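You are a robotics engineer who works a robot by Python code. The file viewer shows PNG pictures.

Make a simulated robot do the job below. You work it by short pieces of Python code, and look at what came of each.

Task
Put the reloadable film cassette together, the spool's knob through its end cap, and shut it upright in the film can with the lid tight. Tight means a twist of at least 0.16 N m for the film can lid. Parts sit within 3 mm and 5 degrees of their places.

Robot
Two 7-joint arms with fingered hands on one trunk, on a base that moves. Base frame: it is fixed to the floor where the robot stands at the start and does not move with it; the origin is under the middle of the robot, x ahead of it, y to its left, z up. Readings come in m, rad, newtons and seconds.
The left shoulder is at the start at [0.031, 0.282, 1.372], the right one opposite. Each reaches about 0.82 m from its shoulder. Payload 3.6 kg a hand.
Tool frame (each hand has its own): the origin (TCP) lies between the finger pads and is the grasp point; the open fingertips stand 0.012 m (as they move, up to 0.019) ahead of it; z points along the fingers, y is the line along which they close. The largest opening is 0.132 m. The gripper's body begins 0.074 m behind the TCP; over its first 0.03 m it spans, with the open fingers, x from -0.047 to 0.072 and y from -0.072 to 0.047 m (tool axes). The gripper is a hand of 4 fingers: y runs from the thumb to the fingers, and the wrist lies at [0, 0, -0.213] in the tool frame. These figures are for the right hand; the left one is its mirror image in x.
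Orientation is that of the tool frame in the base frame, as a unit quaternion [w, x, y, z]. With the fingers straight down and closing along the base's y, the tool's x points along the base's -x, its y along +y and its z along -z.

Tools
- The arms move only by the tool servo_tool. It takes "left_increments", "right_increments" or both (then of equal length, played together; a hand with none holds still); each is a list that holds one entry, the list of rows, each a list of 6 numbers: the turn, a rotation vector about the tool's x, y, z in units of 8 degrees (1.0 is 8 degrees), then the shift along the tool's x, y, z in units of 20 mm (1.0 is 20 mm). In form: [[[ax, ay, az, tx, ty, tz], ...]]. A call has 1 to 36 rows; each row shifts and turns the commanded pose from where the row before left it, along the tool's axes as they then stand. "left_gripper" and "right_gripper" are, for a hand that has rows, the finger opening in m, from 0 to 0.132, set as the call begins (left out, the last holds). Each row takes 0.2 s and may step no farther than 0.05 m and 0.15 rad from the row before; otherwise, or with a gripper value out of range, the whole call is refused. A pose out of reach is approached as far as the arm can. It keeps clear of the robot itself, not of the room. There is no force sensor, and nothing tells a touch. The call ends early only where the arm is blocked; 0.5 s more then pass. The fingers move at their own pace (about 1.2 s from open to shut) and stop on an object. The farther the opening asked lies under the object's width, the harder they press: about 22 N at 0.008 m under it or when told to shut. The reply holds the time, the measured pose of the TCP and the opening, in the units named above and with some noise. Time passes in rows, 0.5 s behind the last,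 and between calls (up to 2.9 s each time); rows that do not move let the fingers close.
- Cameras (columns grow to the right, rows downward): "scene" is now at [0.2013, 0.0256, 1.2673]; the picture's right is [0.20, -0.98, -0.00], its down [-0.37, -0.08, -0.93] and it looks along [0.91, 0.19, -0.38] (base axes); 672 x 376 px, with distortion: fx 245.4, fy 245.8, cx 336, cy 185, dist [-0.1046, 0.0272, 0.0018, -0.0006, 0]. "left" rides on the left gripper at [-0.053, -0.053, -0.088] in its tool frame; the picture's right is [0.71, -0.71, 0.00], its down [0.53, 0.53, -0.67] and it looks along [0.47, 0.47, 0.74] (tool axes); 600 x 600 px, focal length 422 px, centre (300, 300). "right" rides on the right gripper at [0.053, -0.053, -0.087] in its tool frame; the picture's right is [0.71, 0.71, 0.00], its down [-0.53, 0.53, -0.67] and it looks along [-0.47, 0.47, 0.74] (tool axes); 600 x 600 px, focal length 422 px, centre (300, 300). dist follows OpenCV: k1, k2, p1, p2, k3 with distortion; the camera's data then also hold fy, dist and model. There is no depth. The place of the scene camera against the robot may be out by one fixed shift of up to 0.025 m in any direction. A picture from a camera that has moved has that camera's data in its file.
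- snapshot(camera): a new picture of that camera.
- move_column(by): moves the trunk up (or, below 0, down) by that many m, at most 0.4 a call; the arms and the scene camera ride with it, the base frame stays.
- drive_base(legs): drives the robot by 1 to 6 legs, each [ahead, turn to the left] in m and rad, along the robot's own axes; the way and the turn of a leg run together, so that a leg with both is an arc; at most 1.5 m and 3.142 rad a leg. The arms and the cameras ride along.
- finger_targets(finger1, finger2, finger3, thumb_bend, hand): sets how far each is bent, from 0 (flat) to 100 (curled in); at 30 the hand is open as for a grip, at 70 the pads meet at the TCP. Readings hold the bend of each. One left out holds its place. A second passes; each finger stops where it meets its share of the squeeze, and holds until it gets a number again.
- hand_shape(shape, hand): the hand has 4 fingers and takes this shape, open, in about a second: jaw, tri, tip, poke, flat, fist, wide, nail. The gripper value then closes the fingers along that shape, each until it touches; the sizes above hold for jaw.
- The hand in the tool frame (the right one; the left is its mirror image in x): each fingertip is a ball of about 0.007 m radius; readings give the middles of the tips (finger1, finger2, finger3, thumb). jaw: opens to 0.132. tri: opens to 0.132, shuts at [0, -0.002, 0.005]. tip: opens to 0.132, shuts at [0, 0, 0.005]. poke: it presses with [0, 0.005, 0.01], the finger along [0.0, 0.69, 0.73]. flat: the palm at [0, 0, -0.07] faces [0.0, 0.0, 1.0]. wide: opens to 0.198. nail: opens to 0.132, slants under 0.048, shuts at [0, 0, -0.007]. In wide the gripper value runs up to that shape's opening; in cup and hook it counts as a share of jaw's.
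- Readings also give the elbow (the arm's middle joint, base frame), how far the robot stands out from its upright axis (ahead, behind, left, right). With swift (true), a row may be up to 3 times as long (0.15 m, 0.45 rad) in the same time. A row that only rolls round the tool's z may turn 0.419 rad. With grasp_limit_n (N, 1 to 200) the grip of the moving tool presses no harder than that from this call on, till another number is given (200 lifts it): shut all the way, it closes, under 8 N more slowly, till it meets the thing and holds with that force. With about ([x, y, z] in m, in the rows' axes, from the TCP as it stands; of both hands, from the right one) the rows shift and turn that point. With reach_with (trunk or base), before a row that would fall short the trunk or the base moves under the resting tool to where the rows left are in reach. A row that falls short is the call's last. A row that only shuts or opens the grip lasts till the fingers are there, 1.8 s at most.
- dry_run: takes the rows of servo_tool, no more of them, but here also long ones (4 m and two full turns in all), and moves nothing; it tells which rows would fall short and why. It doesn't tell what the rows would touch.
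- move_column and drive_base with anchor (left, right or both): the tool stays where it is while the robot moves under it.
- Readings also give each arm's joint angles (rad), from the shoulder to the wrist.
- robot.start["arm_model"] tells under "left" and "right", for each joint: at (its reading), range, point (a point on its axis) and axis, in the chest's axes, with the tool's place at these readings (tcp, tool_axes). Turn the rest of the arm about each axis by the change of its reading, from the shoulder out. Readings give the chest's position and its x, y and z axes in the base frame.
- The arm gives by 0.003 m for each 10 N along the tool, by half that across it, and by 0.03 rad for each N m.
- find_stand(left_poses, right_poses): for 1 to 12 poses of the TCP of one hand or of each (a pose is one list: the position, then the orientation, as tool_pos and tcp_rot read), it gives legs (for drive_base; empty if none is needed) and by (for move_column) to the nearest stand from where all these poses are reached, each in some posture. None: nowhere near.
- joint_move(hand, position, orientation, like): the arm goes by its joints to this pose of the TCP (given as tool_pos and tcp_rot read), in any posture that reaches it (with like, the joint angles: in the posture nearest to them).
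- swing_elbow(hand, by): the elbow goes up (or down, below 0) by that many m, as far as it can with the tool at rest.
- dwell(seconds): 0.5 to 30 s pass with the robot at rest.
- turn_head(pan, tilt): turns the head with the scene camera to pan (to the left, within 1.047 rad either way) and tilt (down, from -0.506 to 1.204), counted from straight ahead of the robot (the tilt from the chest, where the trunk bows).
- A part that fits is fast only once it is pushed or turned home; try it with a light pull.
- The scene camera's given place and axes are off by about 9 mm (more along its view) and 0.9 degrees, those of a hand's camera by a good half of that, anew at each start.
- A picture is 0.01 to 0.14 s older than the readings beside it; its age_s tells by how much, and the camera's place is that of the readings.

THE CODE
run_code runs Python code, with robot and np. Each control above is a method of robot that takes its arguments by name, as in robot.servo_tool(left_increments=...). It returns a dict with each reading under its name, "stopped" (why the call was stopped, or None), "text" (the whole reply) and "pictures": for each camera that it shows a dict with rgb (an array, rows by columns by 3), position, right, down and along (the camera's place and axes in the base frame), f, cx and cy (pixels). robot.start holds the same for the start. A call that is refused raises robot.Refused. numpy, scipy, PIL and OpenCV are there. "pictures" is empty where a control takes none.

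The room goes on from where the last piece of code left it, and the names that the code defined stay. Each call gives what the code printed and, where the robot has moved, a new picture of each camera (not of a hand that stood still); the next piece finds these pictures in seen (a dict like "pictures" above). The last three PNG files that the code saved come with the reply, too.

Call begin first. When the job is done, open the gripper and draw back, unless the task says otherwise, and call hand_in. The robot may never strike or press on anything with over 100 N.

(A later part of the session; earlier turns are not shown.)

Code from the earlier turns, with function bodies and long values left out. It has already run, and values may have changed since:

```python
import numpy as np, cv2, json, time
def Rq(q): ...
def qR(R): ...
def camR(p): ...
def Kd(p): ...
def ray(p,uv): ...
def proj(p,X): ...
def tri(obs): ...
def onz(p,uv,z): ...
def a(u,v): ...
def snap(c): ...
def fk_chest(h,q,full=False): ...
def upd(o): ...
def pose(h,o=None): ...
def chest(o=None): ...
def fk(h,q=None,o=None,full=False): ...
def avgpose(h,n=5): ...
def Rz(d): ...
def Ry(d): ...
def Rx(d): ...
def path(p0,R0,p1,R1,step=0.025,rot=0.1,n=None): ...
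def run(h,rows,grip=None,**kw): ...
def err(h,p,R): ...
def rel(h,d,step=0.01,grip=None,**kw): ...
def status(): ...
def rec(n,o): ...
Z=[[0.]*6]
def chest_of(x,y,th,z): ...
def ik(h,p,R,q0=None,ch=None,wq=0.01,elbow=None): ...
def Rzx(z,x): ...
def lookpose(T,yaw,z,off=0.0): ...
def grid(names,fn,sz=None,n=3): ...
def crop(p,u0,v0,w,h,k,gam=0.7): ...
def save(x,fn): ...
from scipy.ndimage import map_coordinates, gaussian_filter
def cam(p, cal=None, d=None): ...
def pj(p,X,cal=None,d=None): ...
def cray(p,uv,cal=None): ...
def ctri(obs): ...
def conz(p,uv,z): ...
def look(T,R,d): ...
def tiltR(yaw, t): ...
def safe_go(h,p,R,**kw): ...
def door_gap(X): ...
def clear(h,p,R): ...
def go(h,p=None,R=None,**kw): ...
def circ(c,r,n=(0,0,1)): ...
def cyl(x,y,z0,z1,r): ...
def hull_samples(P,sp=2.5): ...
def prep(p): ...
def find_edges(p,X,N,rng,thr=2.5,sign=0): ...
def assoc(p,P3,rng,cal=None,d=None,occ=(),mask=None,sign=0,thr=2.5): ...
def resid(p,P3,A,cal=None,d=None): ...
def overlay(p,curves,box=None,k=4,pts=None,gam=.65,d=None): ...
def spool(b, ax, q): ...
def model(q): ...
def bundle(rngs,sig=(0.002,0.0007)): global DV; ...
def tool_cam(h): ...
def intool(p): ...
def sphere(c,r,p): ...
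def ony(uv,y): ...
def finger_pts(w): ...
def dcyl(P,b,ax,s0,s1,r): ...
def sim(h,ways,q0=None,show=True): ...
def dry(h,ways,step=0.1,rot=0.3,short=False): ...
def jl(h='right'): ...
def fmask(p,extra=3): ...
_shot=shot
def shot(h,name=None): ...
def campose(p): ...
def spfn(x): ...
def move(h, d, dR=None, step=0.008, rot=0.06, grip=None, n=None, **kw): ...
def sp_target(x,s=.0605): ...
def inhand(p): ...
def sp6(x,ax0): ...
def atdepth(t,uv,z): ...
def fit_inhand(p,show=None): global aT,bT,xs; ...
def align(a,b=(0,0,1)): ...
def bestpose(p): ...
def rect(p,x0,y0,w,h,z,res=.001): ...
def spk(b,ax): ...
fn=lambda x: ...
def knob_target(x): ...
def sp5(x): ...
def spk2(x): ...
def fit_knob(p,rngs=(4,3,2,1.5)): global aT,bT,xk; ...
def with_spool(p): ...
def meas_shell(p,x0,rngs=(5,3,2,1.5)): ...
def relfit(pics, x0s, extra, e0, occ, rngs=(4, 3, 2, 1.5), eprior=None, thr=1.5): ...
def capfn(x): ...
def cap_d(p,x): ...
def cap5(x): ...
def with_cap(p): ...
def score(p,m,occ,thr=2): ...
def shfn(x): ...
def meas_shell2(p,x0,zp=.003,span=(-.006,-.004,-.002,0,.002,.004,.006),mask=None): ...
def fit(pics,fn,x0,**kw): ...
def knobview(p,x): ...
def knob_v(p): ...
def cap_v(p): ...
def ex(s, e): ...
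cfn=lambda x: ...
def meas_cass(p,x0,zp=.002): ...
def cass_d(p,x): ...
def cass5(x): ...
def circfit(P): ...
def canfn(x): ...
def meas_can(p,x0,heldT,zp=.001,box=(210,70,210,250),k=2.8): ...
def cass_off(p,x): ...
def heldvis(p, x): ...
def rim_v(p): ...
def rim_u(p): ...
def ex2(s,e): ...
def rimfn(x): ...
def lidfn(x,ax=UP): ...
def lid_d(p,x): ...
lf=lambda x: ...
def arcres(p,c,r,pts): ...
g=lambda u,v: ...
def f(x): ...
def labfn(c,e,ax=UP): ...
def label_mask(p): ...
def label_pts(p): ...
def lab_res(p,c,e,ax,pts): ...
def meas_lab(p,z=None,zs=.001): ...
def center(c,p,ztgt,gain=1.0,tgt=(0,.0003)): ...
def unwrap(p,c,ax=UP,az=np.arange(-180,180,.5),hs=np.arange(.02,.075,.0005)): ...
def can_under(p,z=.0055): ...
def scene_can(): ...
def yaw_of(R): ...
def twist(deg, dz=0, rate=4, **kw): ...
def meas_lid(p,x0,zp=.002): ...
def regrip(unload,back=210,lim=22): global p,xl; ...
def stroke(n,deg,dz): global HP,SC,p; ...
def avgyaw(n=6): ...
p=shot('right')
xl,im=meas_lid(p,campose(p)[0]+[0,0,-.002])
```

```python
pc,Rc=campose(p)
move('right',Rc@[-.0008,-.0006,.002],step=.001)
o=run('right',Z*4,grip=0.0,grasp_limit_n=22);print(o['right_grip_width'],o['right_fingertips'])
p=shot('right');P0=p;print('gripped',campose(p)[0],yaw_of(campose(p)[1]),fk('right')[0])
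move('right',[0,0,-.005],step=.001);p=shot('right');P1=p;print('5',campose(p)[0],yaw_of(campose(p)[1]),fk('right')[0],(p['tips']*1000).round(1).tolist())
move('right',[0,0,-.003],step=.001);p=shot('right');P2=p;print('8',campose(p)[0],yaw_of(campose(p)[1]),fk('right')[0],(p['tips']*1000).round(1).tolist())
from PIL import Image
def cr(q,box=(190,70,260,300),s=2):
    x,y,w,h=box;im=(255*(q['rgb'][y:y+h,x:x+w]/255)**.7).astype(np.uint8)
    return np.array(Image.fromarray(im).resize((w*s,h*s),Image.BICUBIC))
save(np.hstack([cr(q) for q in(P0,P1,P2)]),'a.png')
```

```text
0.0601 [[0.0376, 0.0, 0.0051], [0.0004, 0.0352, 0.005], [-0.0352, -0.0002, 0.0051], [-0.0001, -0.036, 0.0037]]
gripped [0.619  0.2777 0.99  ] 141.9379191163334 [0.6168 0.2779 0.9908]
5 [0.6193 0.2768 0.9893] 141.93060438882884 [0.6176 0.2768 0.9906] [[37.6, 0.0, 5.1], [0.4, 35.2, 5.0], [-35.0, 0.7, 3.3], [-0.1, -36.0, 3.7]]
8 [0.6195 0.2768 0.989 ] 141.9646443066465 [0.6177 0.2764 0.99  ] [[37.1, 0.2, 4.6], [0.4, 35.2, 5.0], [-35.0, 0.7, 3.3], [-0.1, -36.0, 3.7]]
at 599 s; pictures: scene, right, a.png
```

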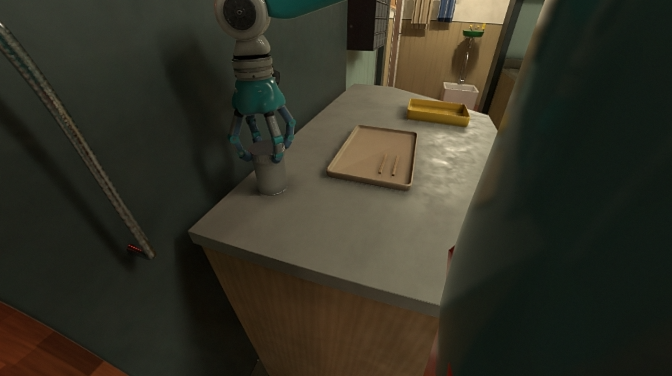

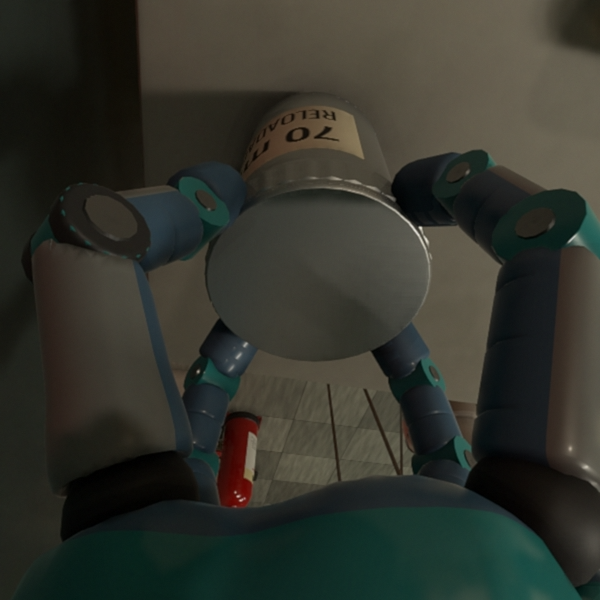

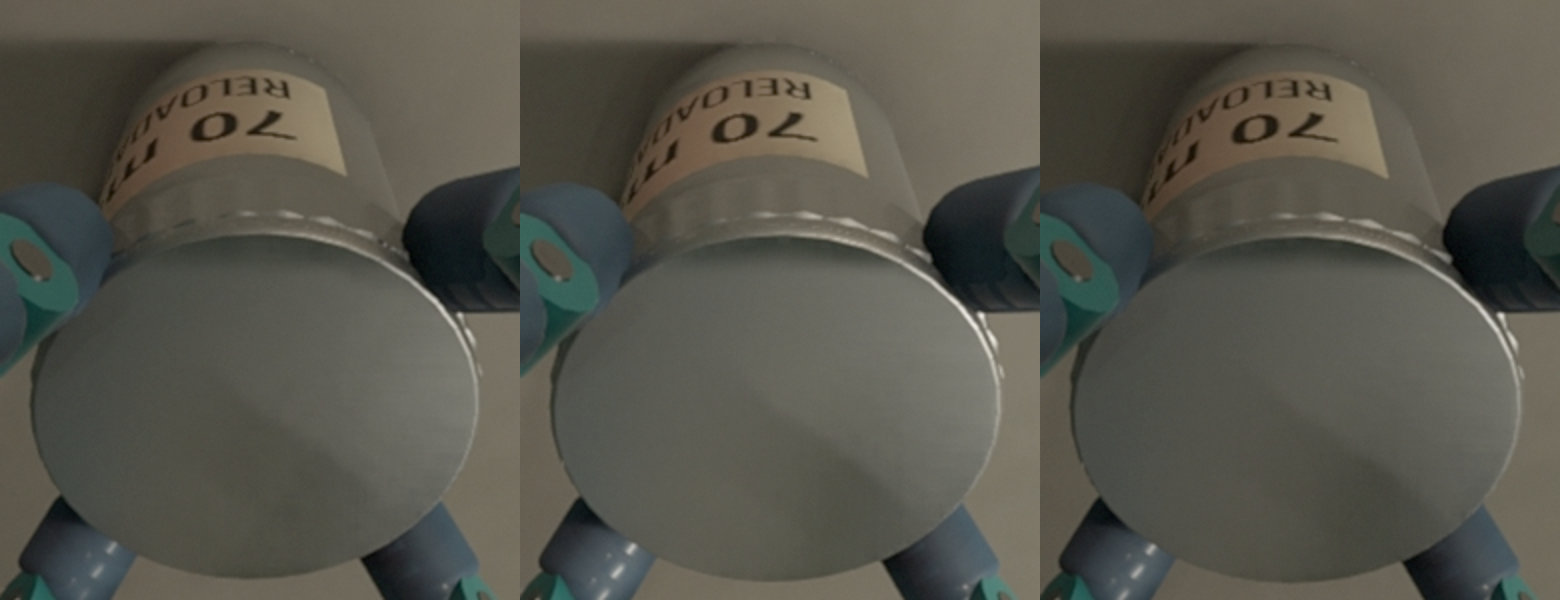

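```python
def unw_tool(q):
    t=intool(q);t['mask']=q['mask']
    im,ok=unwrap(t,np.array([.0008,0,.003]),ax=np.array([0,0,-1.]),az=np.arange(-180,180,.25))
    return im,ok
YC=141.95;HP=[P2]
def steps(n,deg,dz=0,rate=2):
    global YC,p
    for k in range(n):
        o=twist(deg,dz,rate=rate);YC-=deg;p=shot('right');HP.append(p)
        print('cmd %.1f lag %.2f %.2f'%(YC,yaw_of(campose(p)[1])-YC,yaw_of(p['R'])-YC),campose(p)[0],(p['tips']*1000).round(1).tolist(),o['stopped'])
        if o['stopped']: break
steps(4,10)
save(np.hstack([cr(q) for q in HP]),'a.png')
```

```text
cmd 131.9 lag 0.33 0.40 [0.6196 0.2787 0.989 ] [[37.1, 0.2, 4.3], [0.4, 35.2, 5.0], [-35.0, 0.7, 3.3], [-0.1, -36.0, 3.7]] None
cmd 121.9 lag 0.31 0.25 [0.619  0.2776 0.9884] [[37.1, 0.2, 4.3], [0.4, 35.2, 5.0], [-35.0, 0.7, 3.3], [-0.1, -36.0, 3.7]] None
cmd 111.9 lag 0.25 0.32 [0.6196 0.2786 0.989 ] [[37.1, 0.2, 4.3], [0.4, 35.2, 5.0], [-35.0, 0.7, 3.3], [-0.1, -36.0, 3.7]] None
cmd 101.9 lag 0.22 0.23 [0.6197 0.2784 0.9882] [[36.5, -0.1, 4.3], [0.4, 35.2, 5.0], [-35.0, 0.7, 3.3], [-0.1, -36.0, 3.7]] None
at 607 s; pictures: scene, right
```

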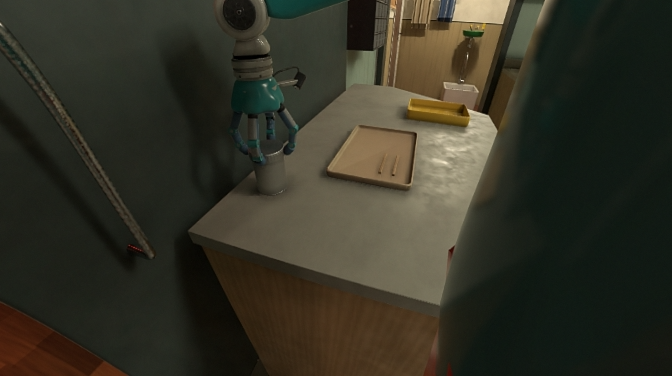

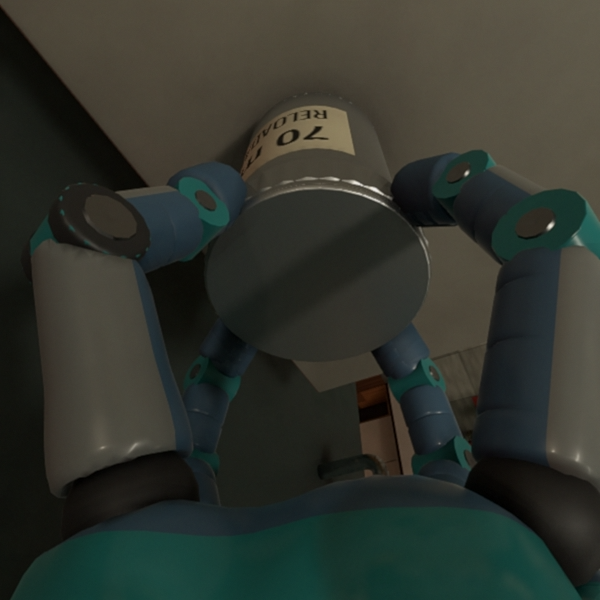

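```python
def lab_edge(q,show=False):
    t=intool(q)
    az=np.arange(-180,180,.25);hs=np.arange(.025,.06,.001)
    ax=np.array([0,0,-1.]);c=np.array([.0008,0,.002])
    A,H=np.meshgrid(np.deg2rad(np.arange(-110,20,.25)),hs)
    N=np.stack([np.cos(A),np.sin(A),0*A],-1);X=c-H[...,None]*ax+N*.0295
    uv=pj(t,X.reshape(-1,3))
    im=np.stack([map_coordinates(q['rgb'][...,k].astype(float),[uv[:,1],uv[:,0]],order=1).reshape(A.shape) for k in range(3)],-1)
    rb=np.median((im[...,0]-im[...,2])/(im.sum(2)+1),0);g=np.median(im[...,0],0)
    from scipy.ndimage import gaussian_filter1d as gf
    d=gf(np.log(g+1),3,order=1);i=np.argmin(d[200:440])+200
    return -110+i*.25,im
rs=[lab_edge(q) for q in HP];print([r[0] for r in rs])
save((255*(np.vstack([r[1] for r in rs])/255)**.6).astype(np.uint8).repeat(3,0).repeat(2,1),'a.png')
```

```text
[np.float64(-54.5), np.float64(-23.5), np.float64(-24.0), np.float64(-23.75), np.float64(-24.0)]
at 607 s; pictures: a.png
```

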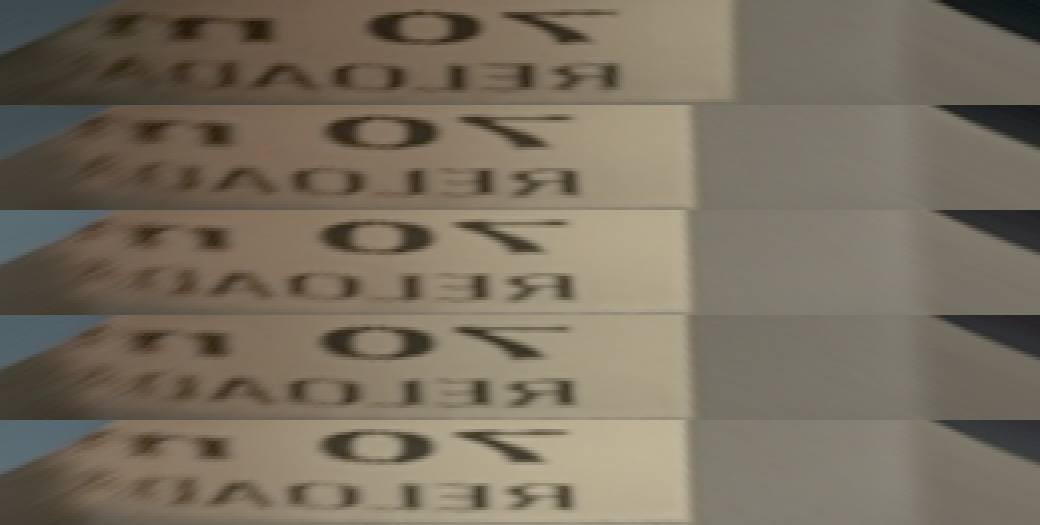

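```python
move('right',[0,0,-.004],step=.001);p=shot('right');HP=[HP[-1],p];print('12',campose(p)[0],yaw_of(campose(p)[1])-YC,(p['tips']*1000).round(1).tolist())
steps(2,10)
rs=[lab_edge(q) for q in HP];print([r[0] for r in rs])
save((255*(np.vstack([r[1] for r in rs])/255)**.6).astype(np.uint8).repeat(3,0).repeat(2,1),'a.png')
save(np.hstack([cr(q) for q in (HP[0],HP[1],HP[-1])]),'b.png')
```

```text
12 [0.6195 0.2776 0.9883] 0.20300170817645835 [[36.5, -0.1, 4.3], [0.3, 36.2, 3.2], [-35.0, 0.7, 3.3], [-0.1, -36.0, 3.7]]
cmd 91.9 lag 0.56 0.40 [0.6191 0.2774 0.9878] [[36.5, -0.1, 4.3], [0.3, 36.2, 3.2], [-35.0, 0.7, 3.3], [-0.1, -36.0, 3.7]] None
cmd 81.9 lag 0.28 0.35 [0.6195 0.2799 0.9867] [[36.5, -0.1, 4.3], [0.3, 36.2, 3.2], [-35.0, 0.7, 3.3], [-0.1, -36.0, 3.7]] None
[np.float64(-24.0), np.float64(-23.75), np.float64(-27.75), np.float64(-28.25)]
at 613 s; pictures: scene, right, a.png, b.png
```

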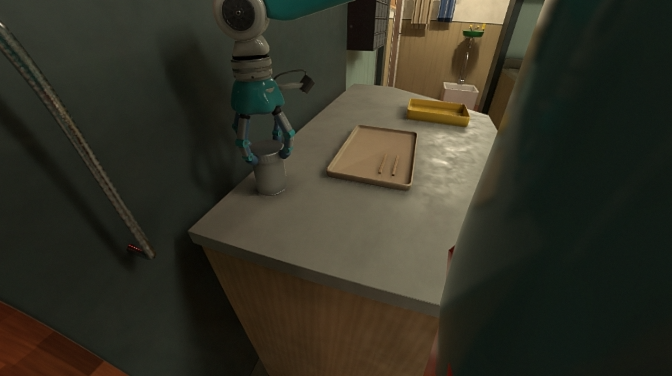

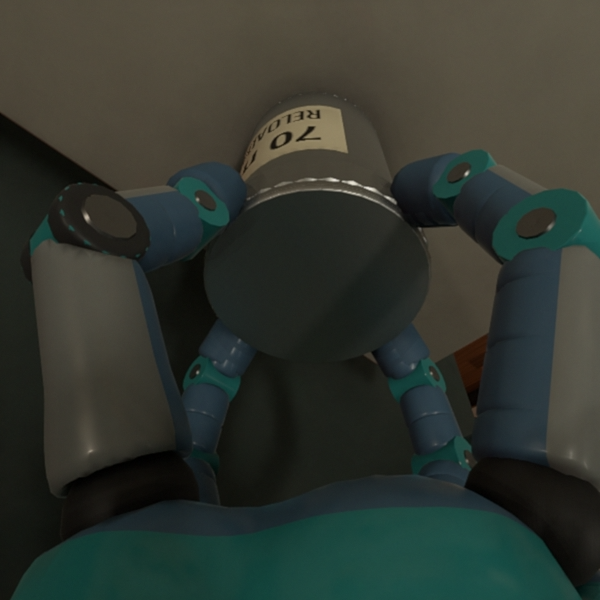

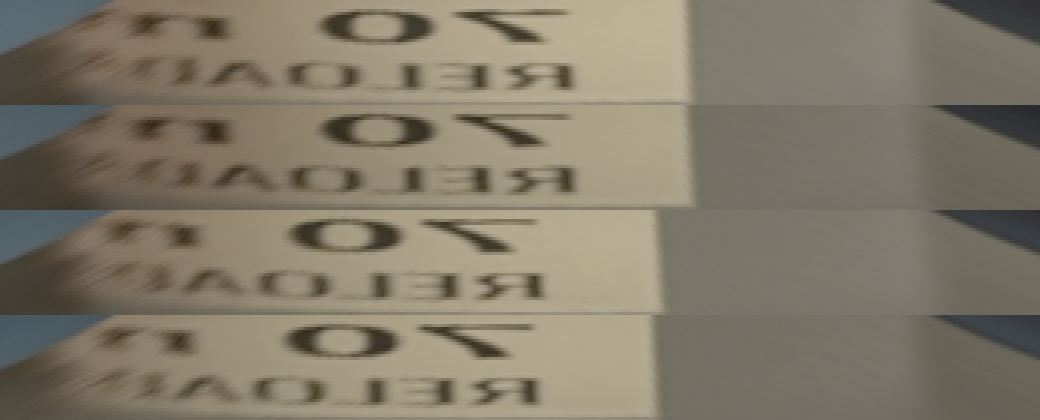

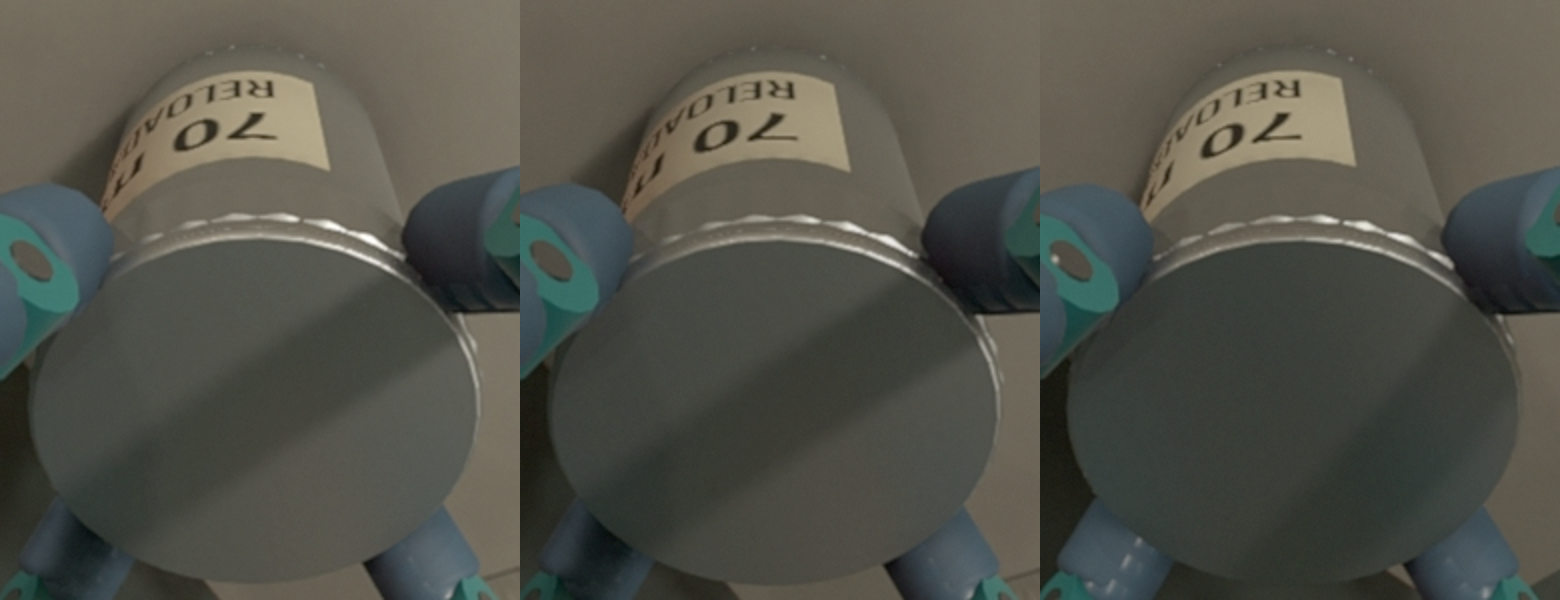

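```python
move('right',[0,0,-.004],step=.001);p=shot('right');HP=[HP[-1],p];print('16',campose(p)[0],yaw_of(campose(p)[1])-YC,(p['tips']*1000).round(1).tolist())
steps(4,7)
rs=[lab_edge(q) for q in HP];print([r[0] for r in rs])
save((255*(np.vstack([r[1] for r in rs])/255)**.6).astype(np.uint8).repeat(3,0).repeat(2,1),'a.png')
save(np.hstack([cr(q) for q in (HP[0],HP[1],HP[-1])]),'b.png')
```

```text
16 [0.6198 0.2791 0.9884] 0.281496752607552 [[36.5, -0.1, 4.3], [0.3, 36.2, 3.2], [-35.0, 0.7, 3.3], [-0.1, -36.0, 3.7]]
cmd 74.9 lag 0.73 0.67 [0.6181 0.2794 0.9874] [[36.5, -0.1, 4.3], [0.3, 36.2, 3.2], [-35.0, 0.7, 3.3], [-0.1, -36.0, 3.7]] None
cmd 67.9 lag 0.87 0.86 [0.6199 0.2787 0.9868] [[36.5, -0.1, 4.3], [0.3, 36.2, 3.2], [-35.0, 0.7, 3.3], [-0.1, -36.0, 3.7]] None
cmd 60.9 lag 0.49 0.39 [0.6183 0.2804 0.988 ] [[36.5, -0.1, 4.3], [0.3, 36.2, 3.2], [-35.0, 0.7, 3.3], [-0.1, -36.0, 3.7]] None
cmd 53.9 lag 0.55 0.41 [0.6191 0.2799 0.9872] [[36.5, -0.1, 4.3], [0.3, 36.2, 3.2], [-35.0, 0.7, 3.3], [-0.1, -36.0, 3.7]] None
[np.float64(-28.25), np.float64(-27.75), np.float64(-33.0), np.float64(-34.25), np.float64(-34.25), np.float64(-34.5)]
at 621 s; pictures: scene, right, a.png, b.png
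```

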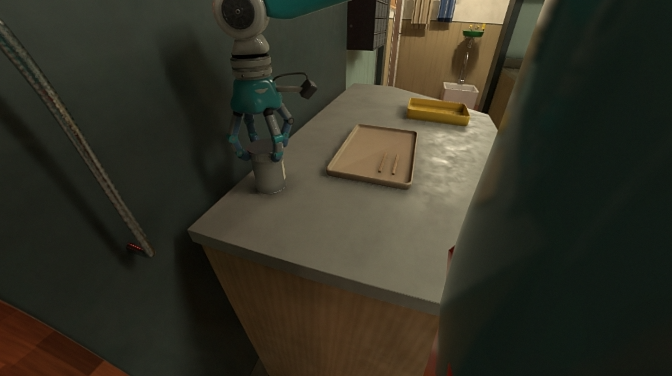

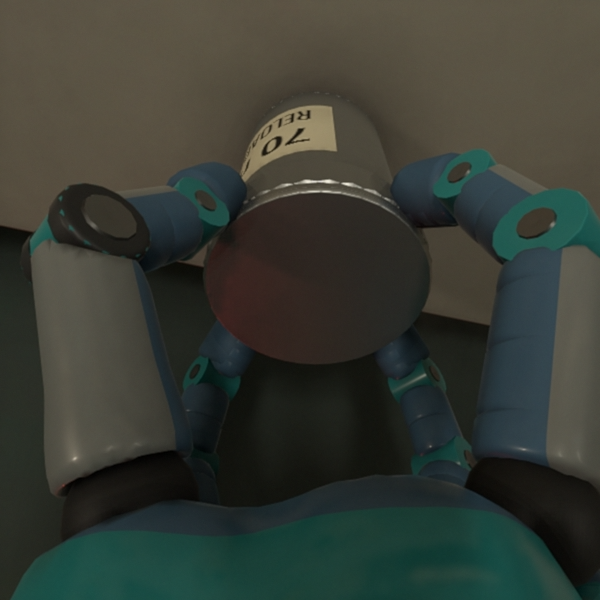

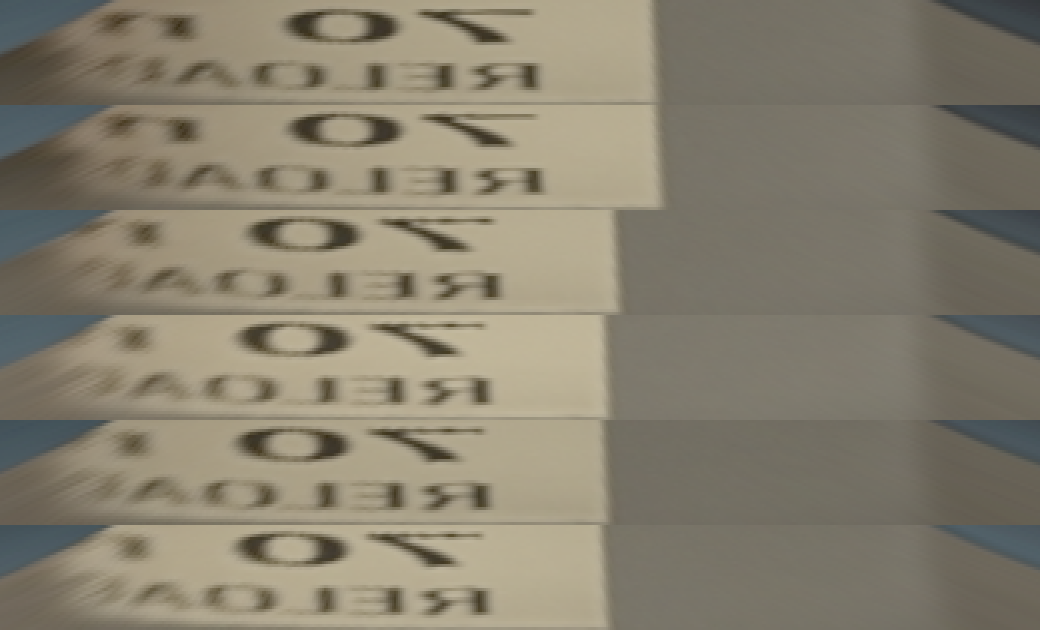

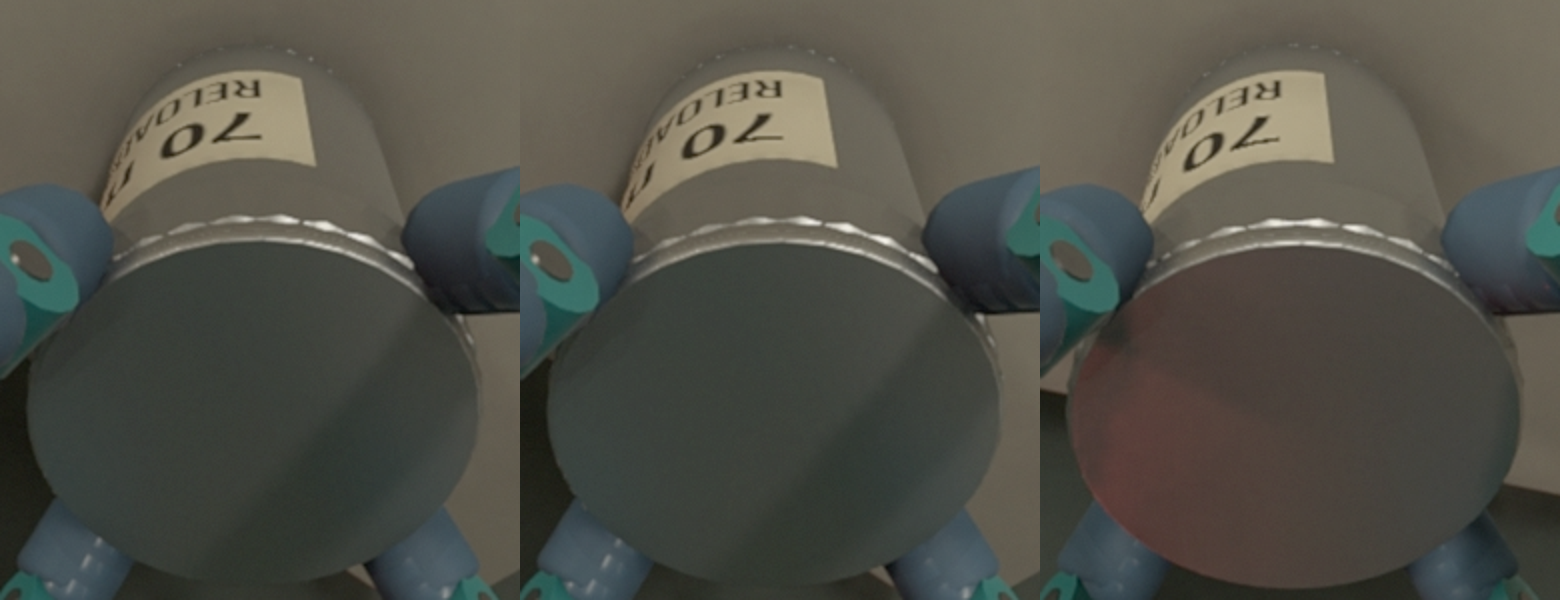

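```python
HP=[HP[-1]]
move('right',[0,0,.013],step=.001);p=shot('right');HP.append(p);print('unloaded',campose(p)[0],yaw_of(campose(p)[1])-YC)
s0=scene_can()
move('right',[0,0,.010],step=.001);p=shot('right');HP.append(p);print('lifted',campose(p)[0],yaw_of(campose(p)[1])-YC)
s1=scene_can()
rs=[lab_edge(q) for q in HP];print([r[0] for r in rs])
for q in HP:
    try: meas_lab(q)
    except Exception as e: print(e)
grid([s0,s1],'a.png',n=2)
save(np.hstack([cr(q) for q in HP]),'b.png')
```

```text
unloaded [0.6189 0.2774 0.9877] 0.006614396618907392
lifted [0.6198 0.2756 0.9966] -0.010557410201535333
[np.float64(-34.5), np.float64(-34.75), np.float64(-34.5)]
  rim in tool (mm) [-0.7  1.1 -0.3] res 0.02 up in tool [-0.0108 -0.0035 -0.9999]
  rim in tool (mm) [-0.8  1.2  1.3] res 0.02 up in tool [-0.0017 -0.0056 -1.    ]
  rim in tool (mm) [-0.2  0.7 -0.1] res 0.02 up in tool [-0.0012 -0.0067 -1.    ]
at 627 s; pictures: scene, right, a.png, b.png
```

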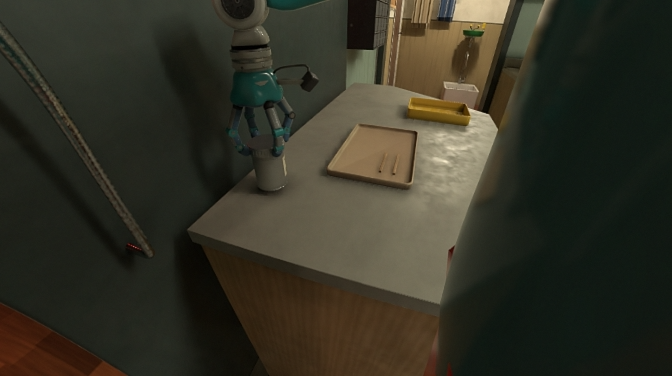

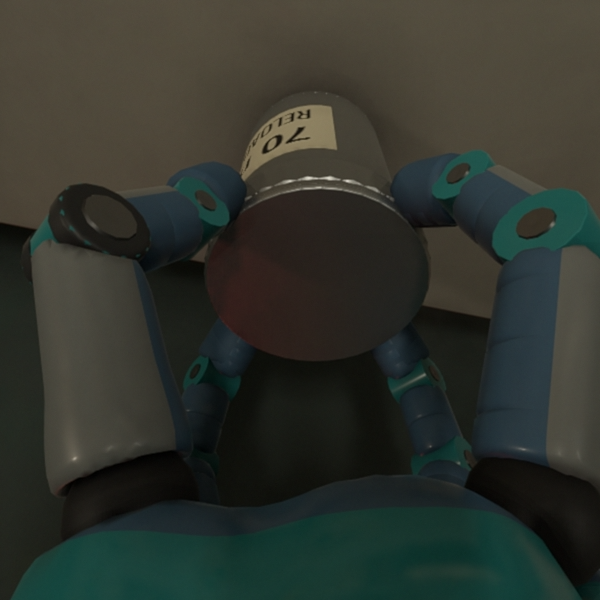

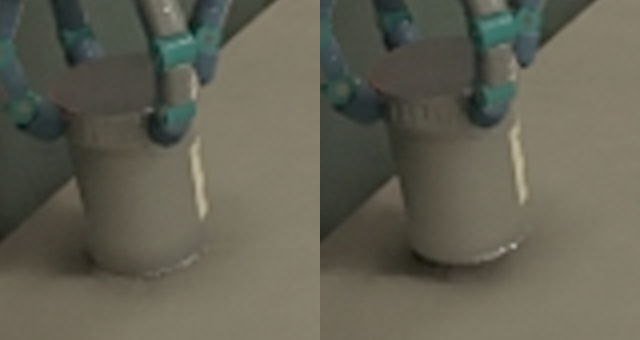

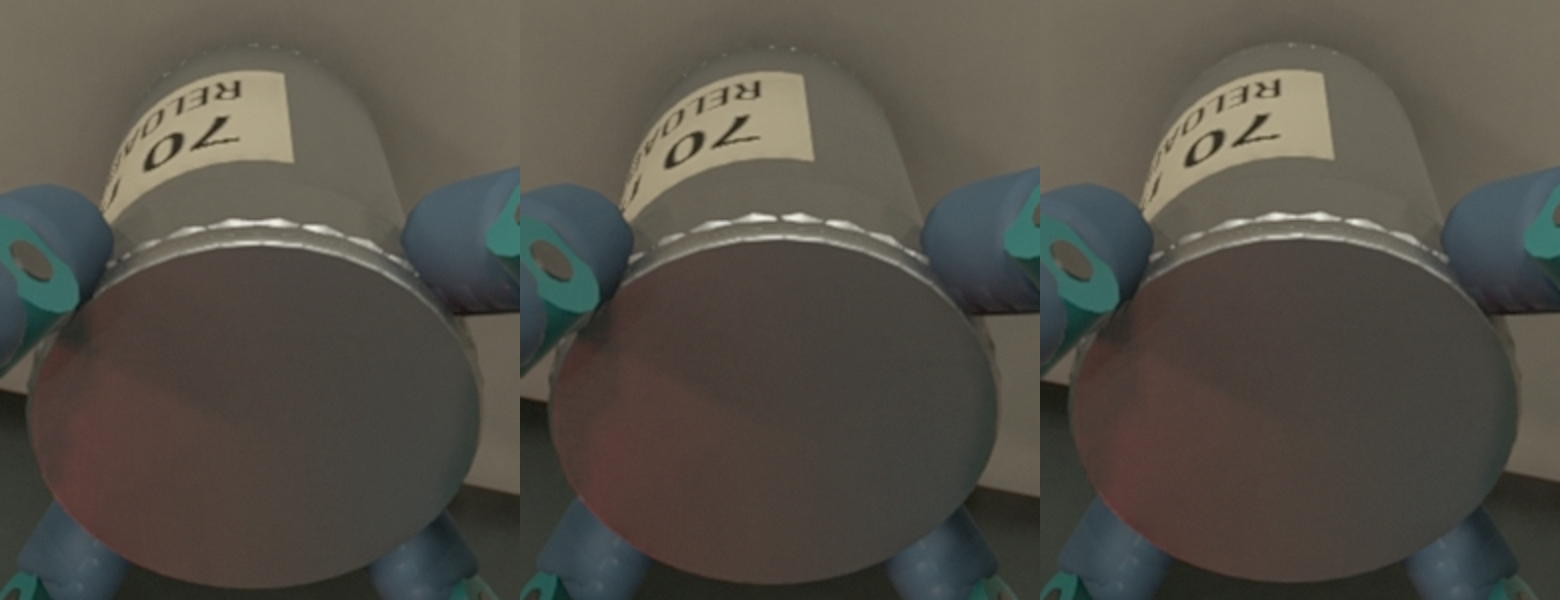

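```python
twist(83,rate=3)
p=shot('right');c=campose(p)[0];print(c,yaw_of(campose(p)[1]))
move('right',[.6196-c[0],.2695-c[1],0],step=.001)
move('right',[0,0,-.006],step=.001);p=shot('right');print(campose(p)[0])
move('right',[0,0,-.003],step=.0005);p=shot('right');print(campose(p)[0])
run('right',Z*3,grip=.09)
p=shot('right');print(campose(p)[0])
xl,im=meas_lid(p,campose(p)[0]+[0,0,.002]);c,im2=meas_lab(p)
save(im,'a.png');save(im2,'b.png')
```

```text
[0.6191 0.2767 0.9965] -28.855668053238492
[0.6196 0.2703 0.9911]
[0.619  0.2701 0.9891]
[0.6201 0.2682 0.987 ]
  lid [140, 153, 150] [0.6216 0.2696 0.9888] in tool [-0.7  1.9 -1.8]
  rim in tool (mm) [  27.1  -30.  -103.5] res 0.74 up in tool [-0.0019 -0.0015 -1.    ]
at 641 s; pictures: scene, right, a.png, b.png
```

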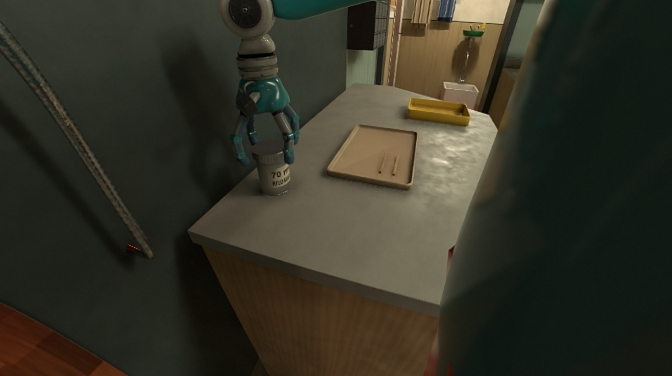

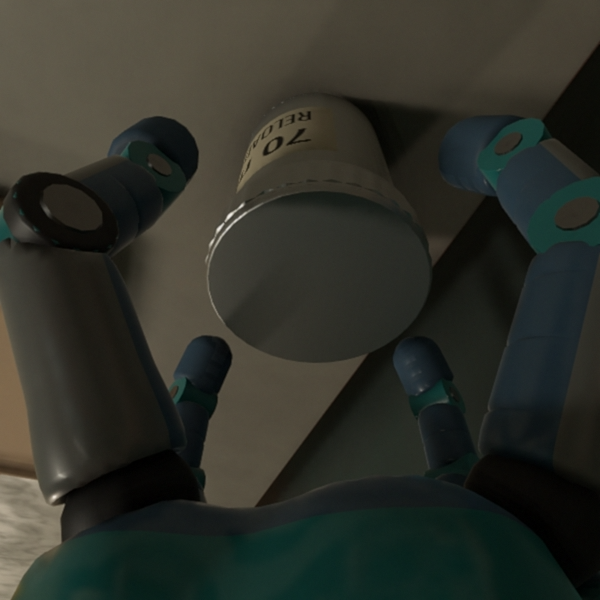

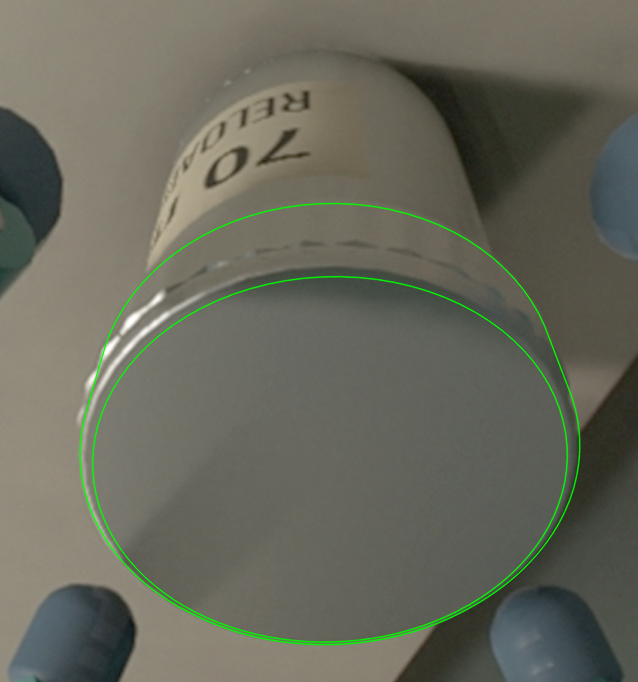

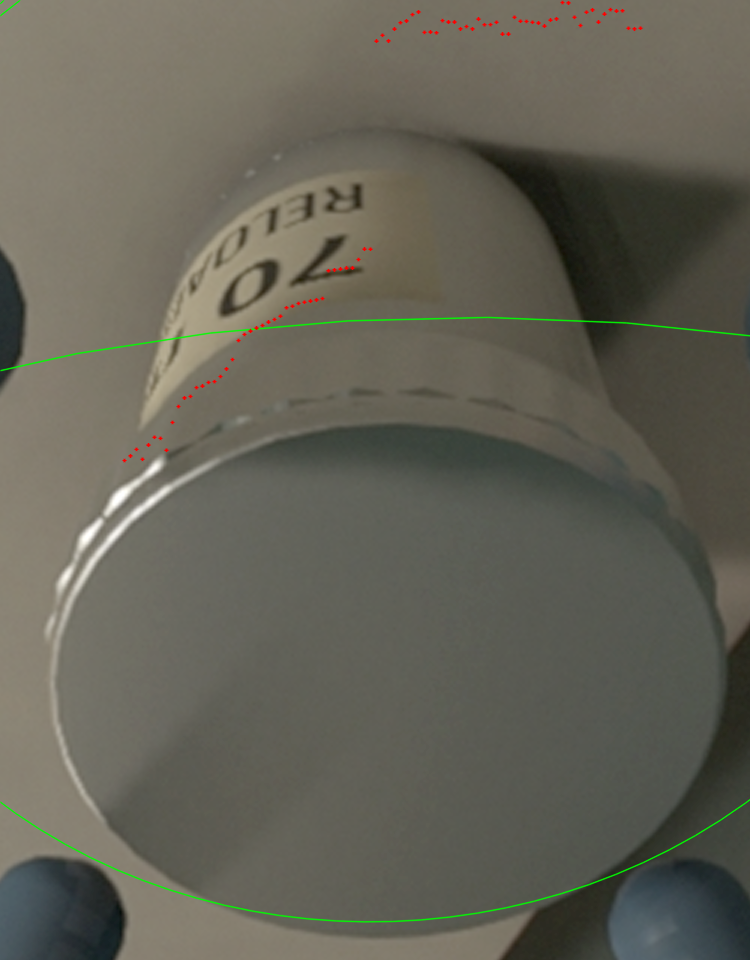

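```python
o=move('right',[0,0,.06],step=.006);print(o['stopped'])
p=shot('right');xl,im=meas_lid(p,np.array([.6205,.2695,.9895]));save(im,'a.png')
o=move('right',[-.02,-.10,.07],step=.008);print(o['stopped'])
robot.dwell(seconds=2)
grid([scene_can()],'b.png',n=1)
status()
```

```text
None
  lid [87, 87, 86] [0.6222 0.2705 0.9899] in tool [-1.3  2.9 58. ]
None
left [0.0214, 0.316, 0.8976] [0.0, -0.558, 0.83, -0.001] w 0.03 jaw [61.0, 61.0, 61.0, 61.0] q [0.401, 0.815, -0.956, 2.229, -2.356, 1.676, -0.344] elbow [-0.2675, 0.3056, 1.1043]
right [0.5986, 0.1707, 1.119] [0.001, 0.249, 0.969, -0.001] w 0.0881 jaw [43.0, 43.0, 43.0, 44.0] q [1.103, 1.578, -1.077, 2.185, 1.679, -1.452, 0.984] elbow [0.706, -0.0983, 1.367]
base [0.119, -0.0186, 1.181] chest [0.1223, -0.0179, 1.3042] out [0.426, 0.258, 0.556, 0.641] t 647.7
at 650 s; pictures: scene, right, a.png, b.png
```

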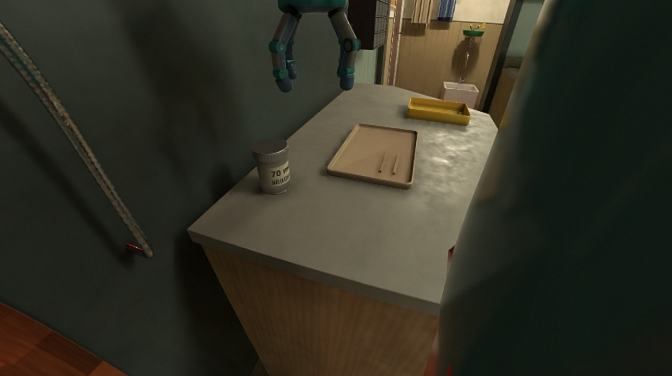

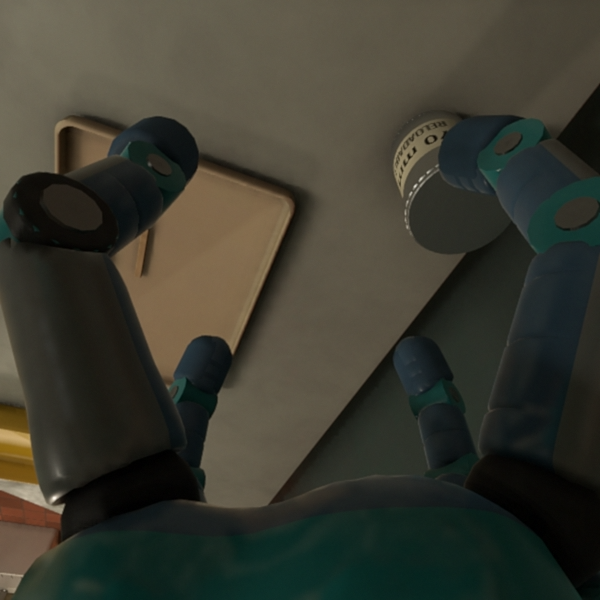

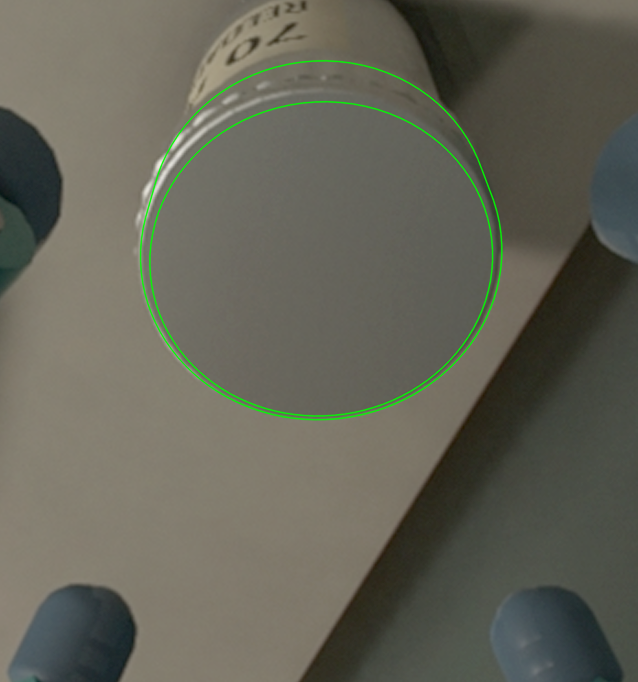

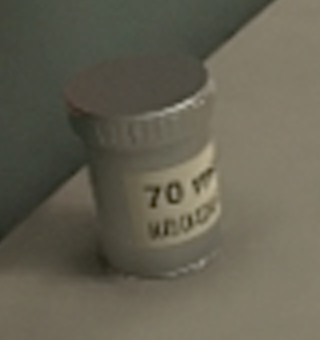

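Request:
hand_in()

```text
Handed in.
```

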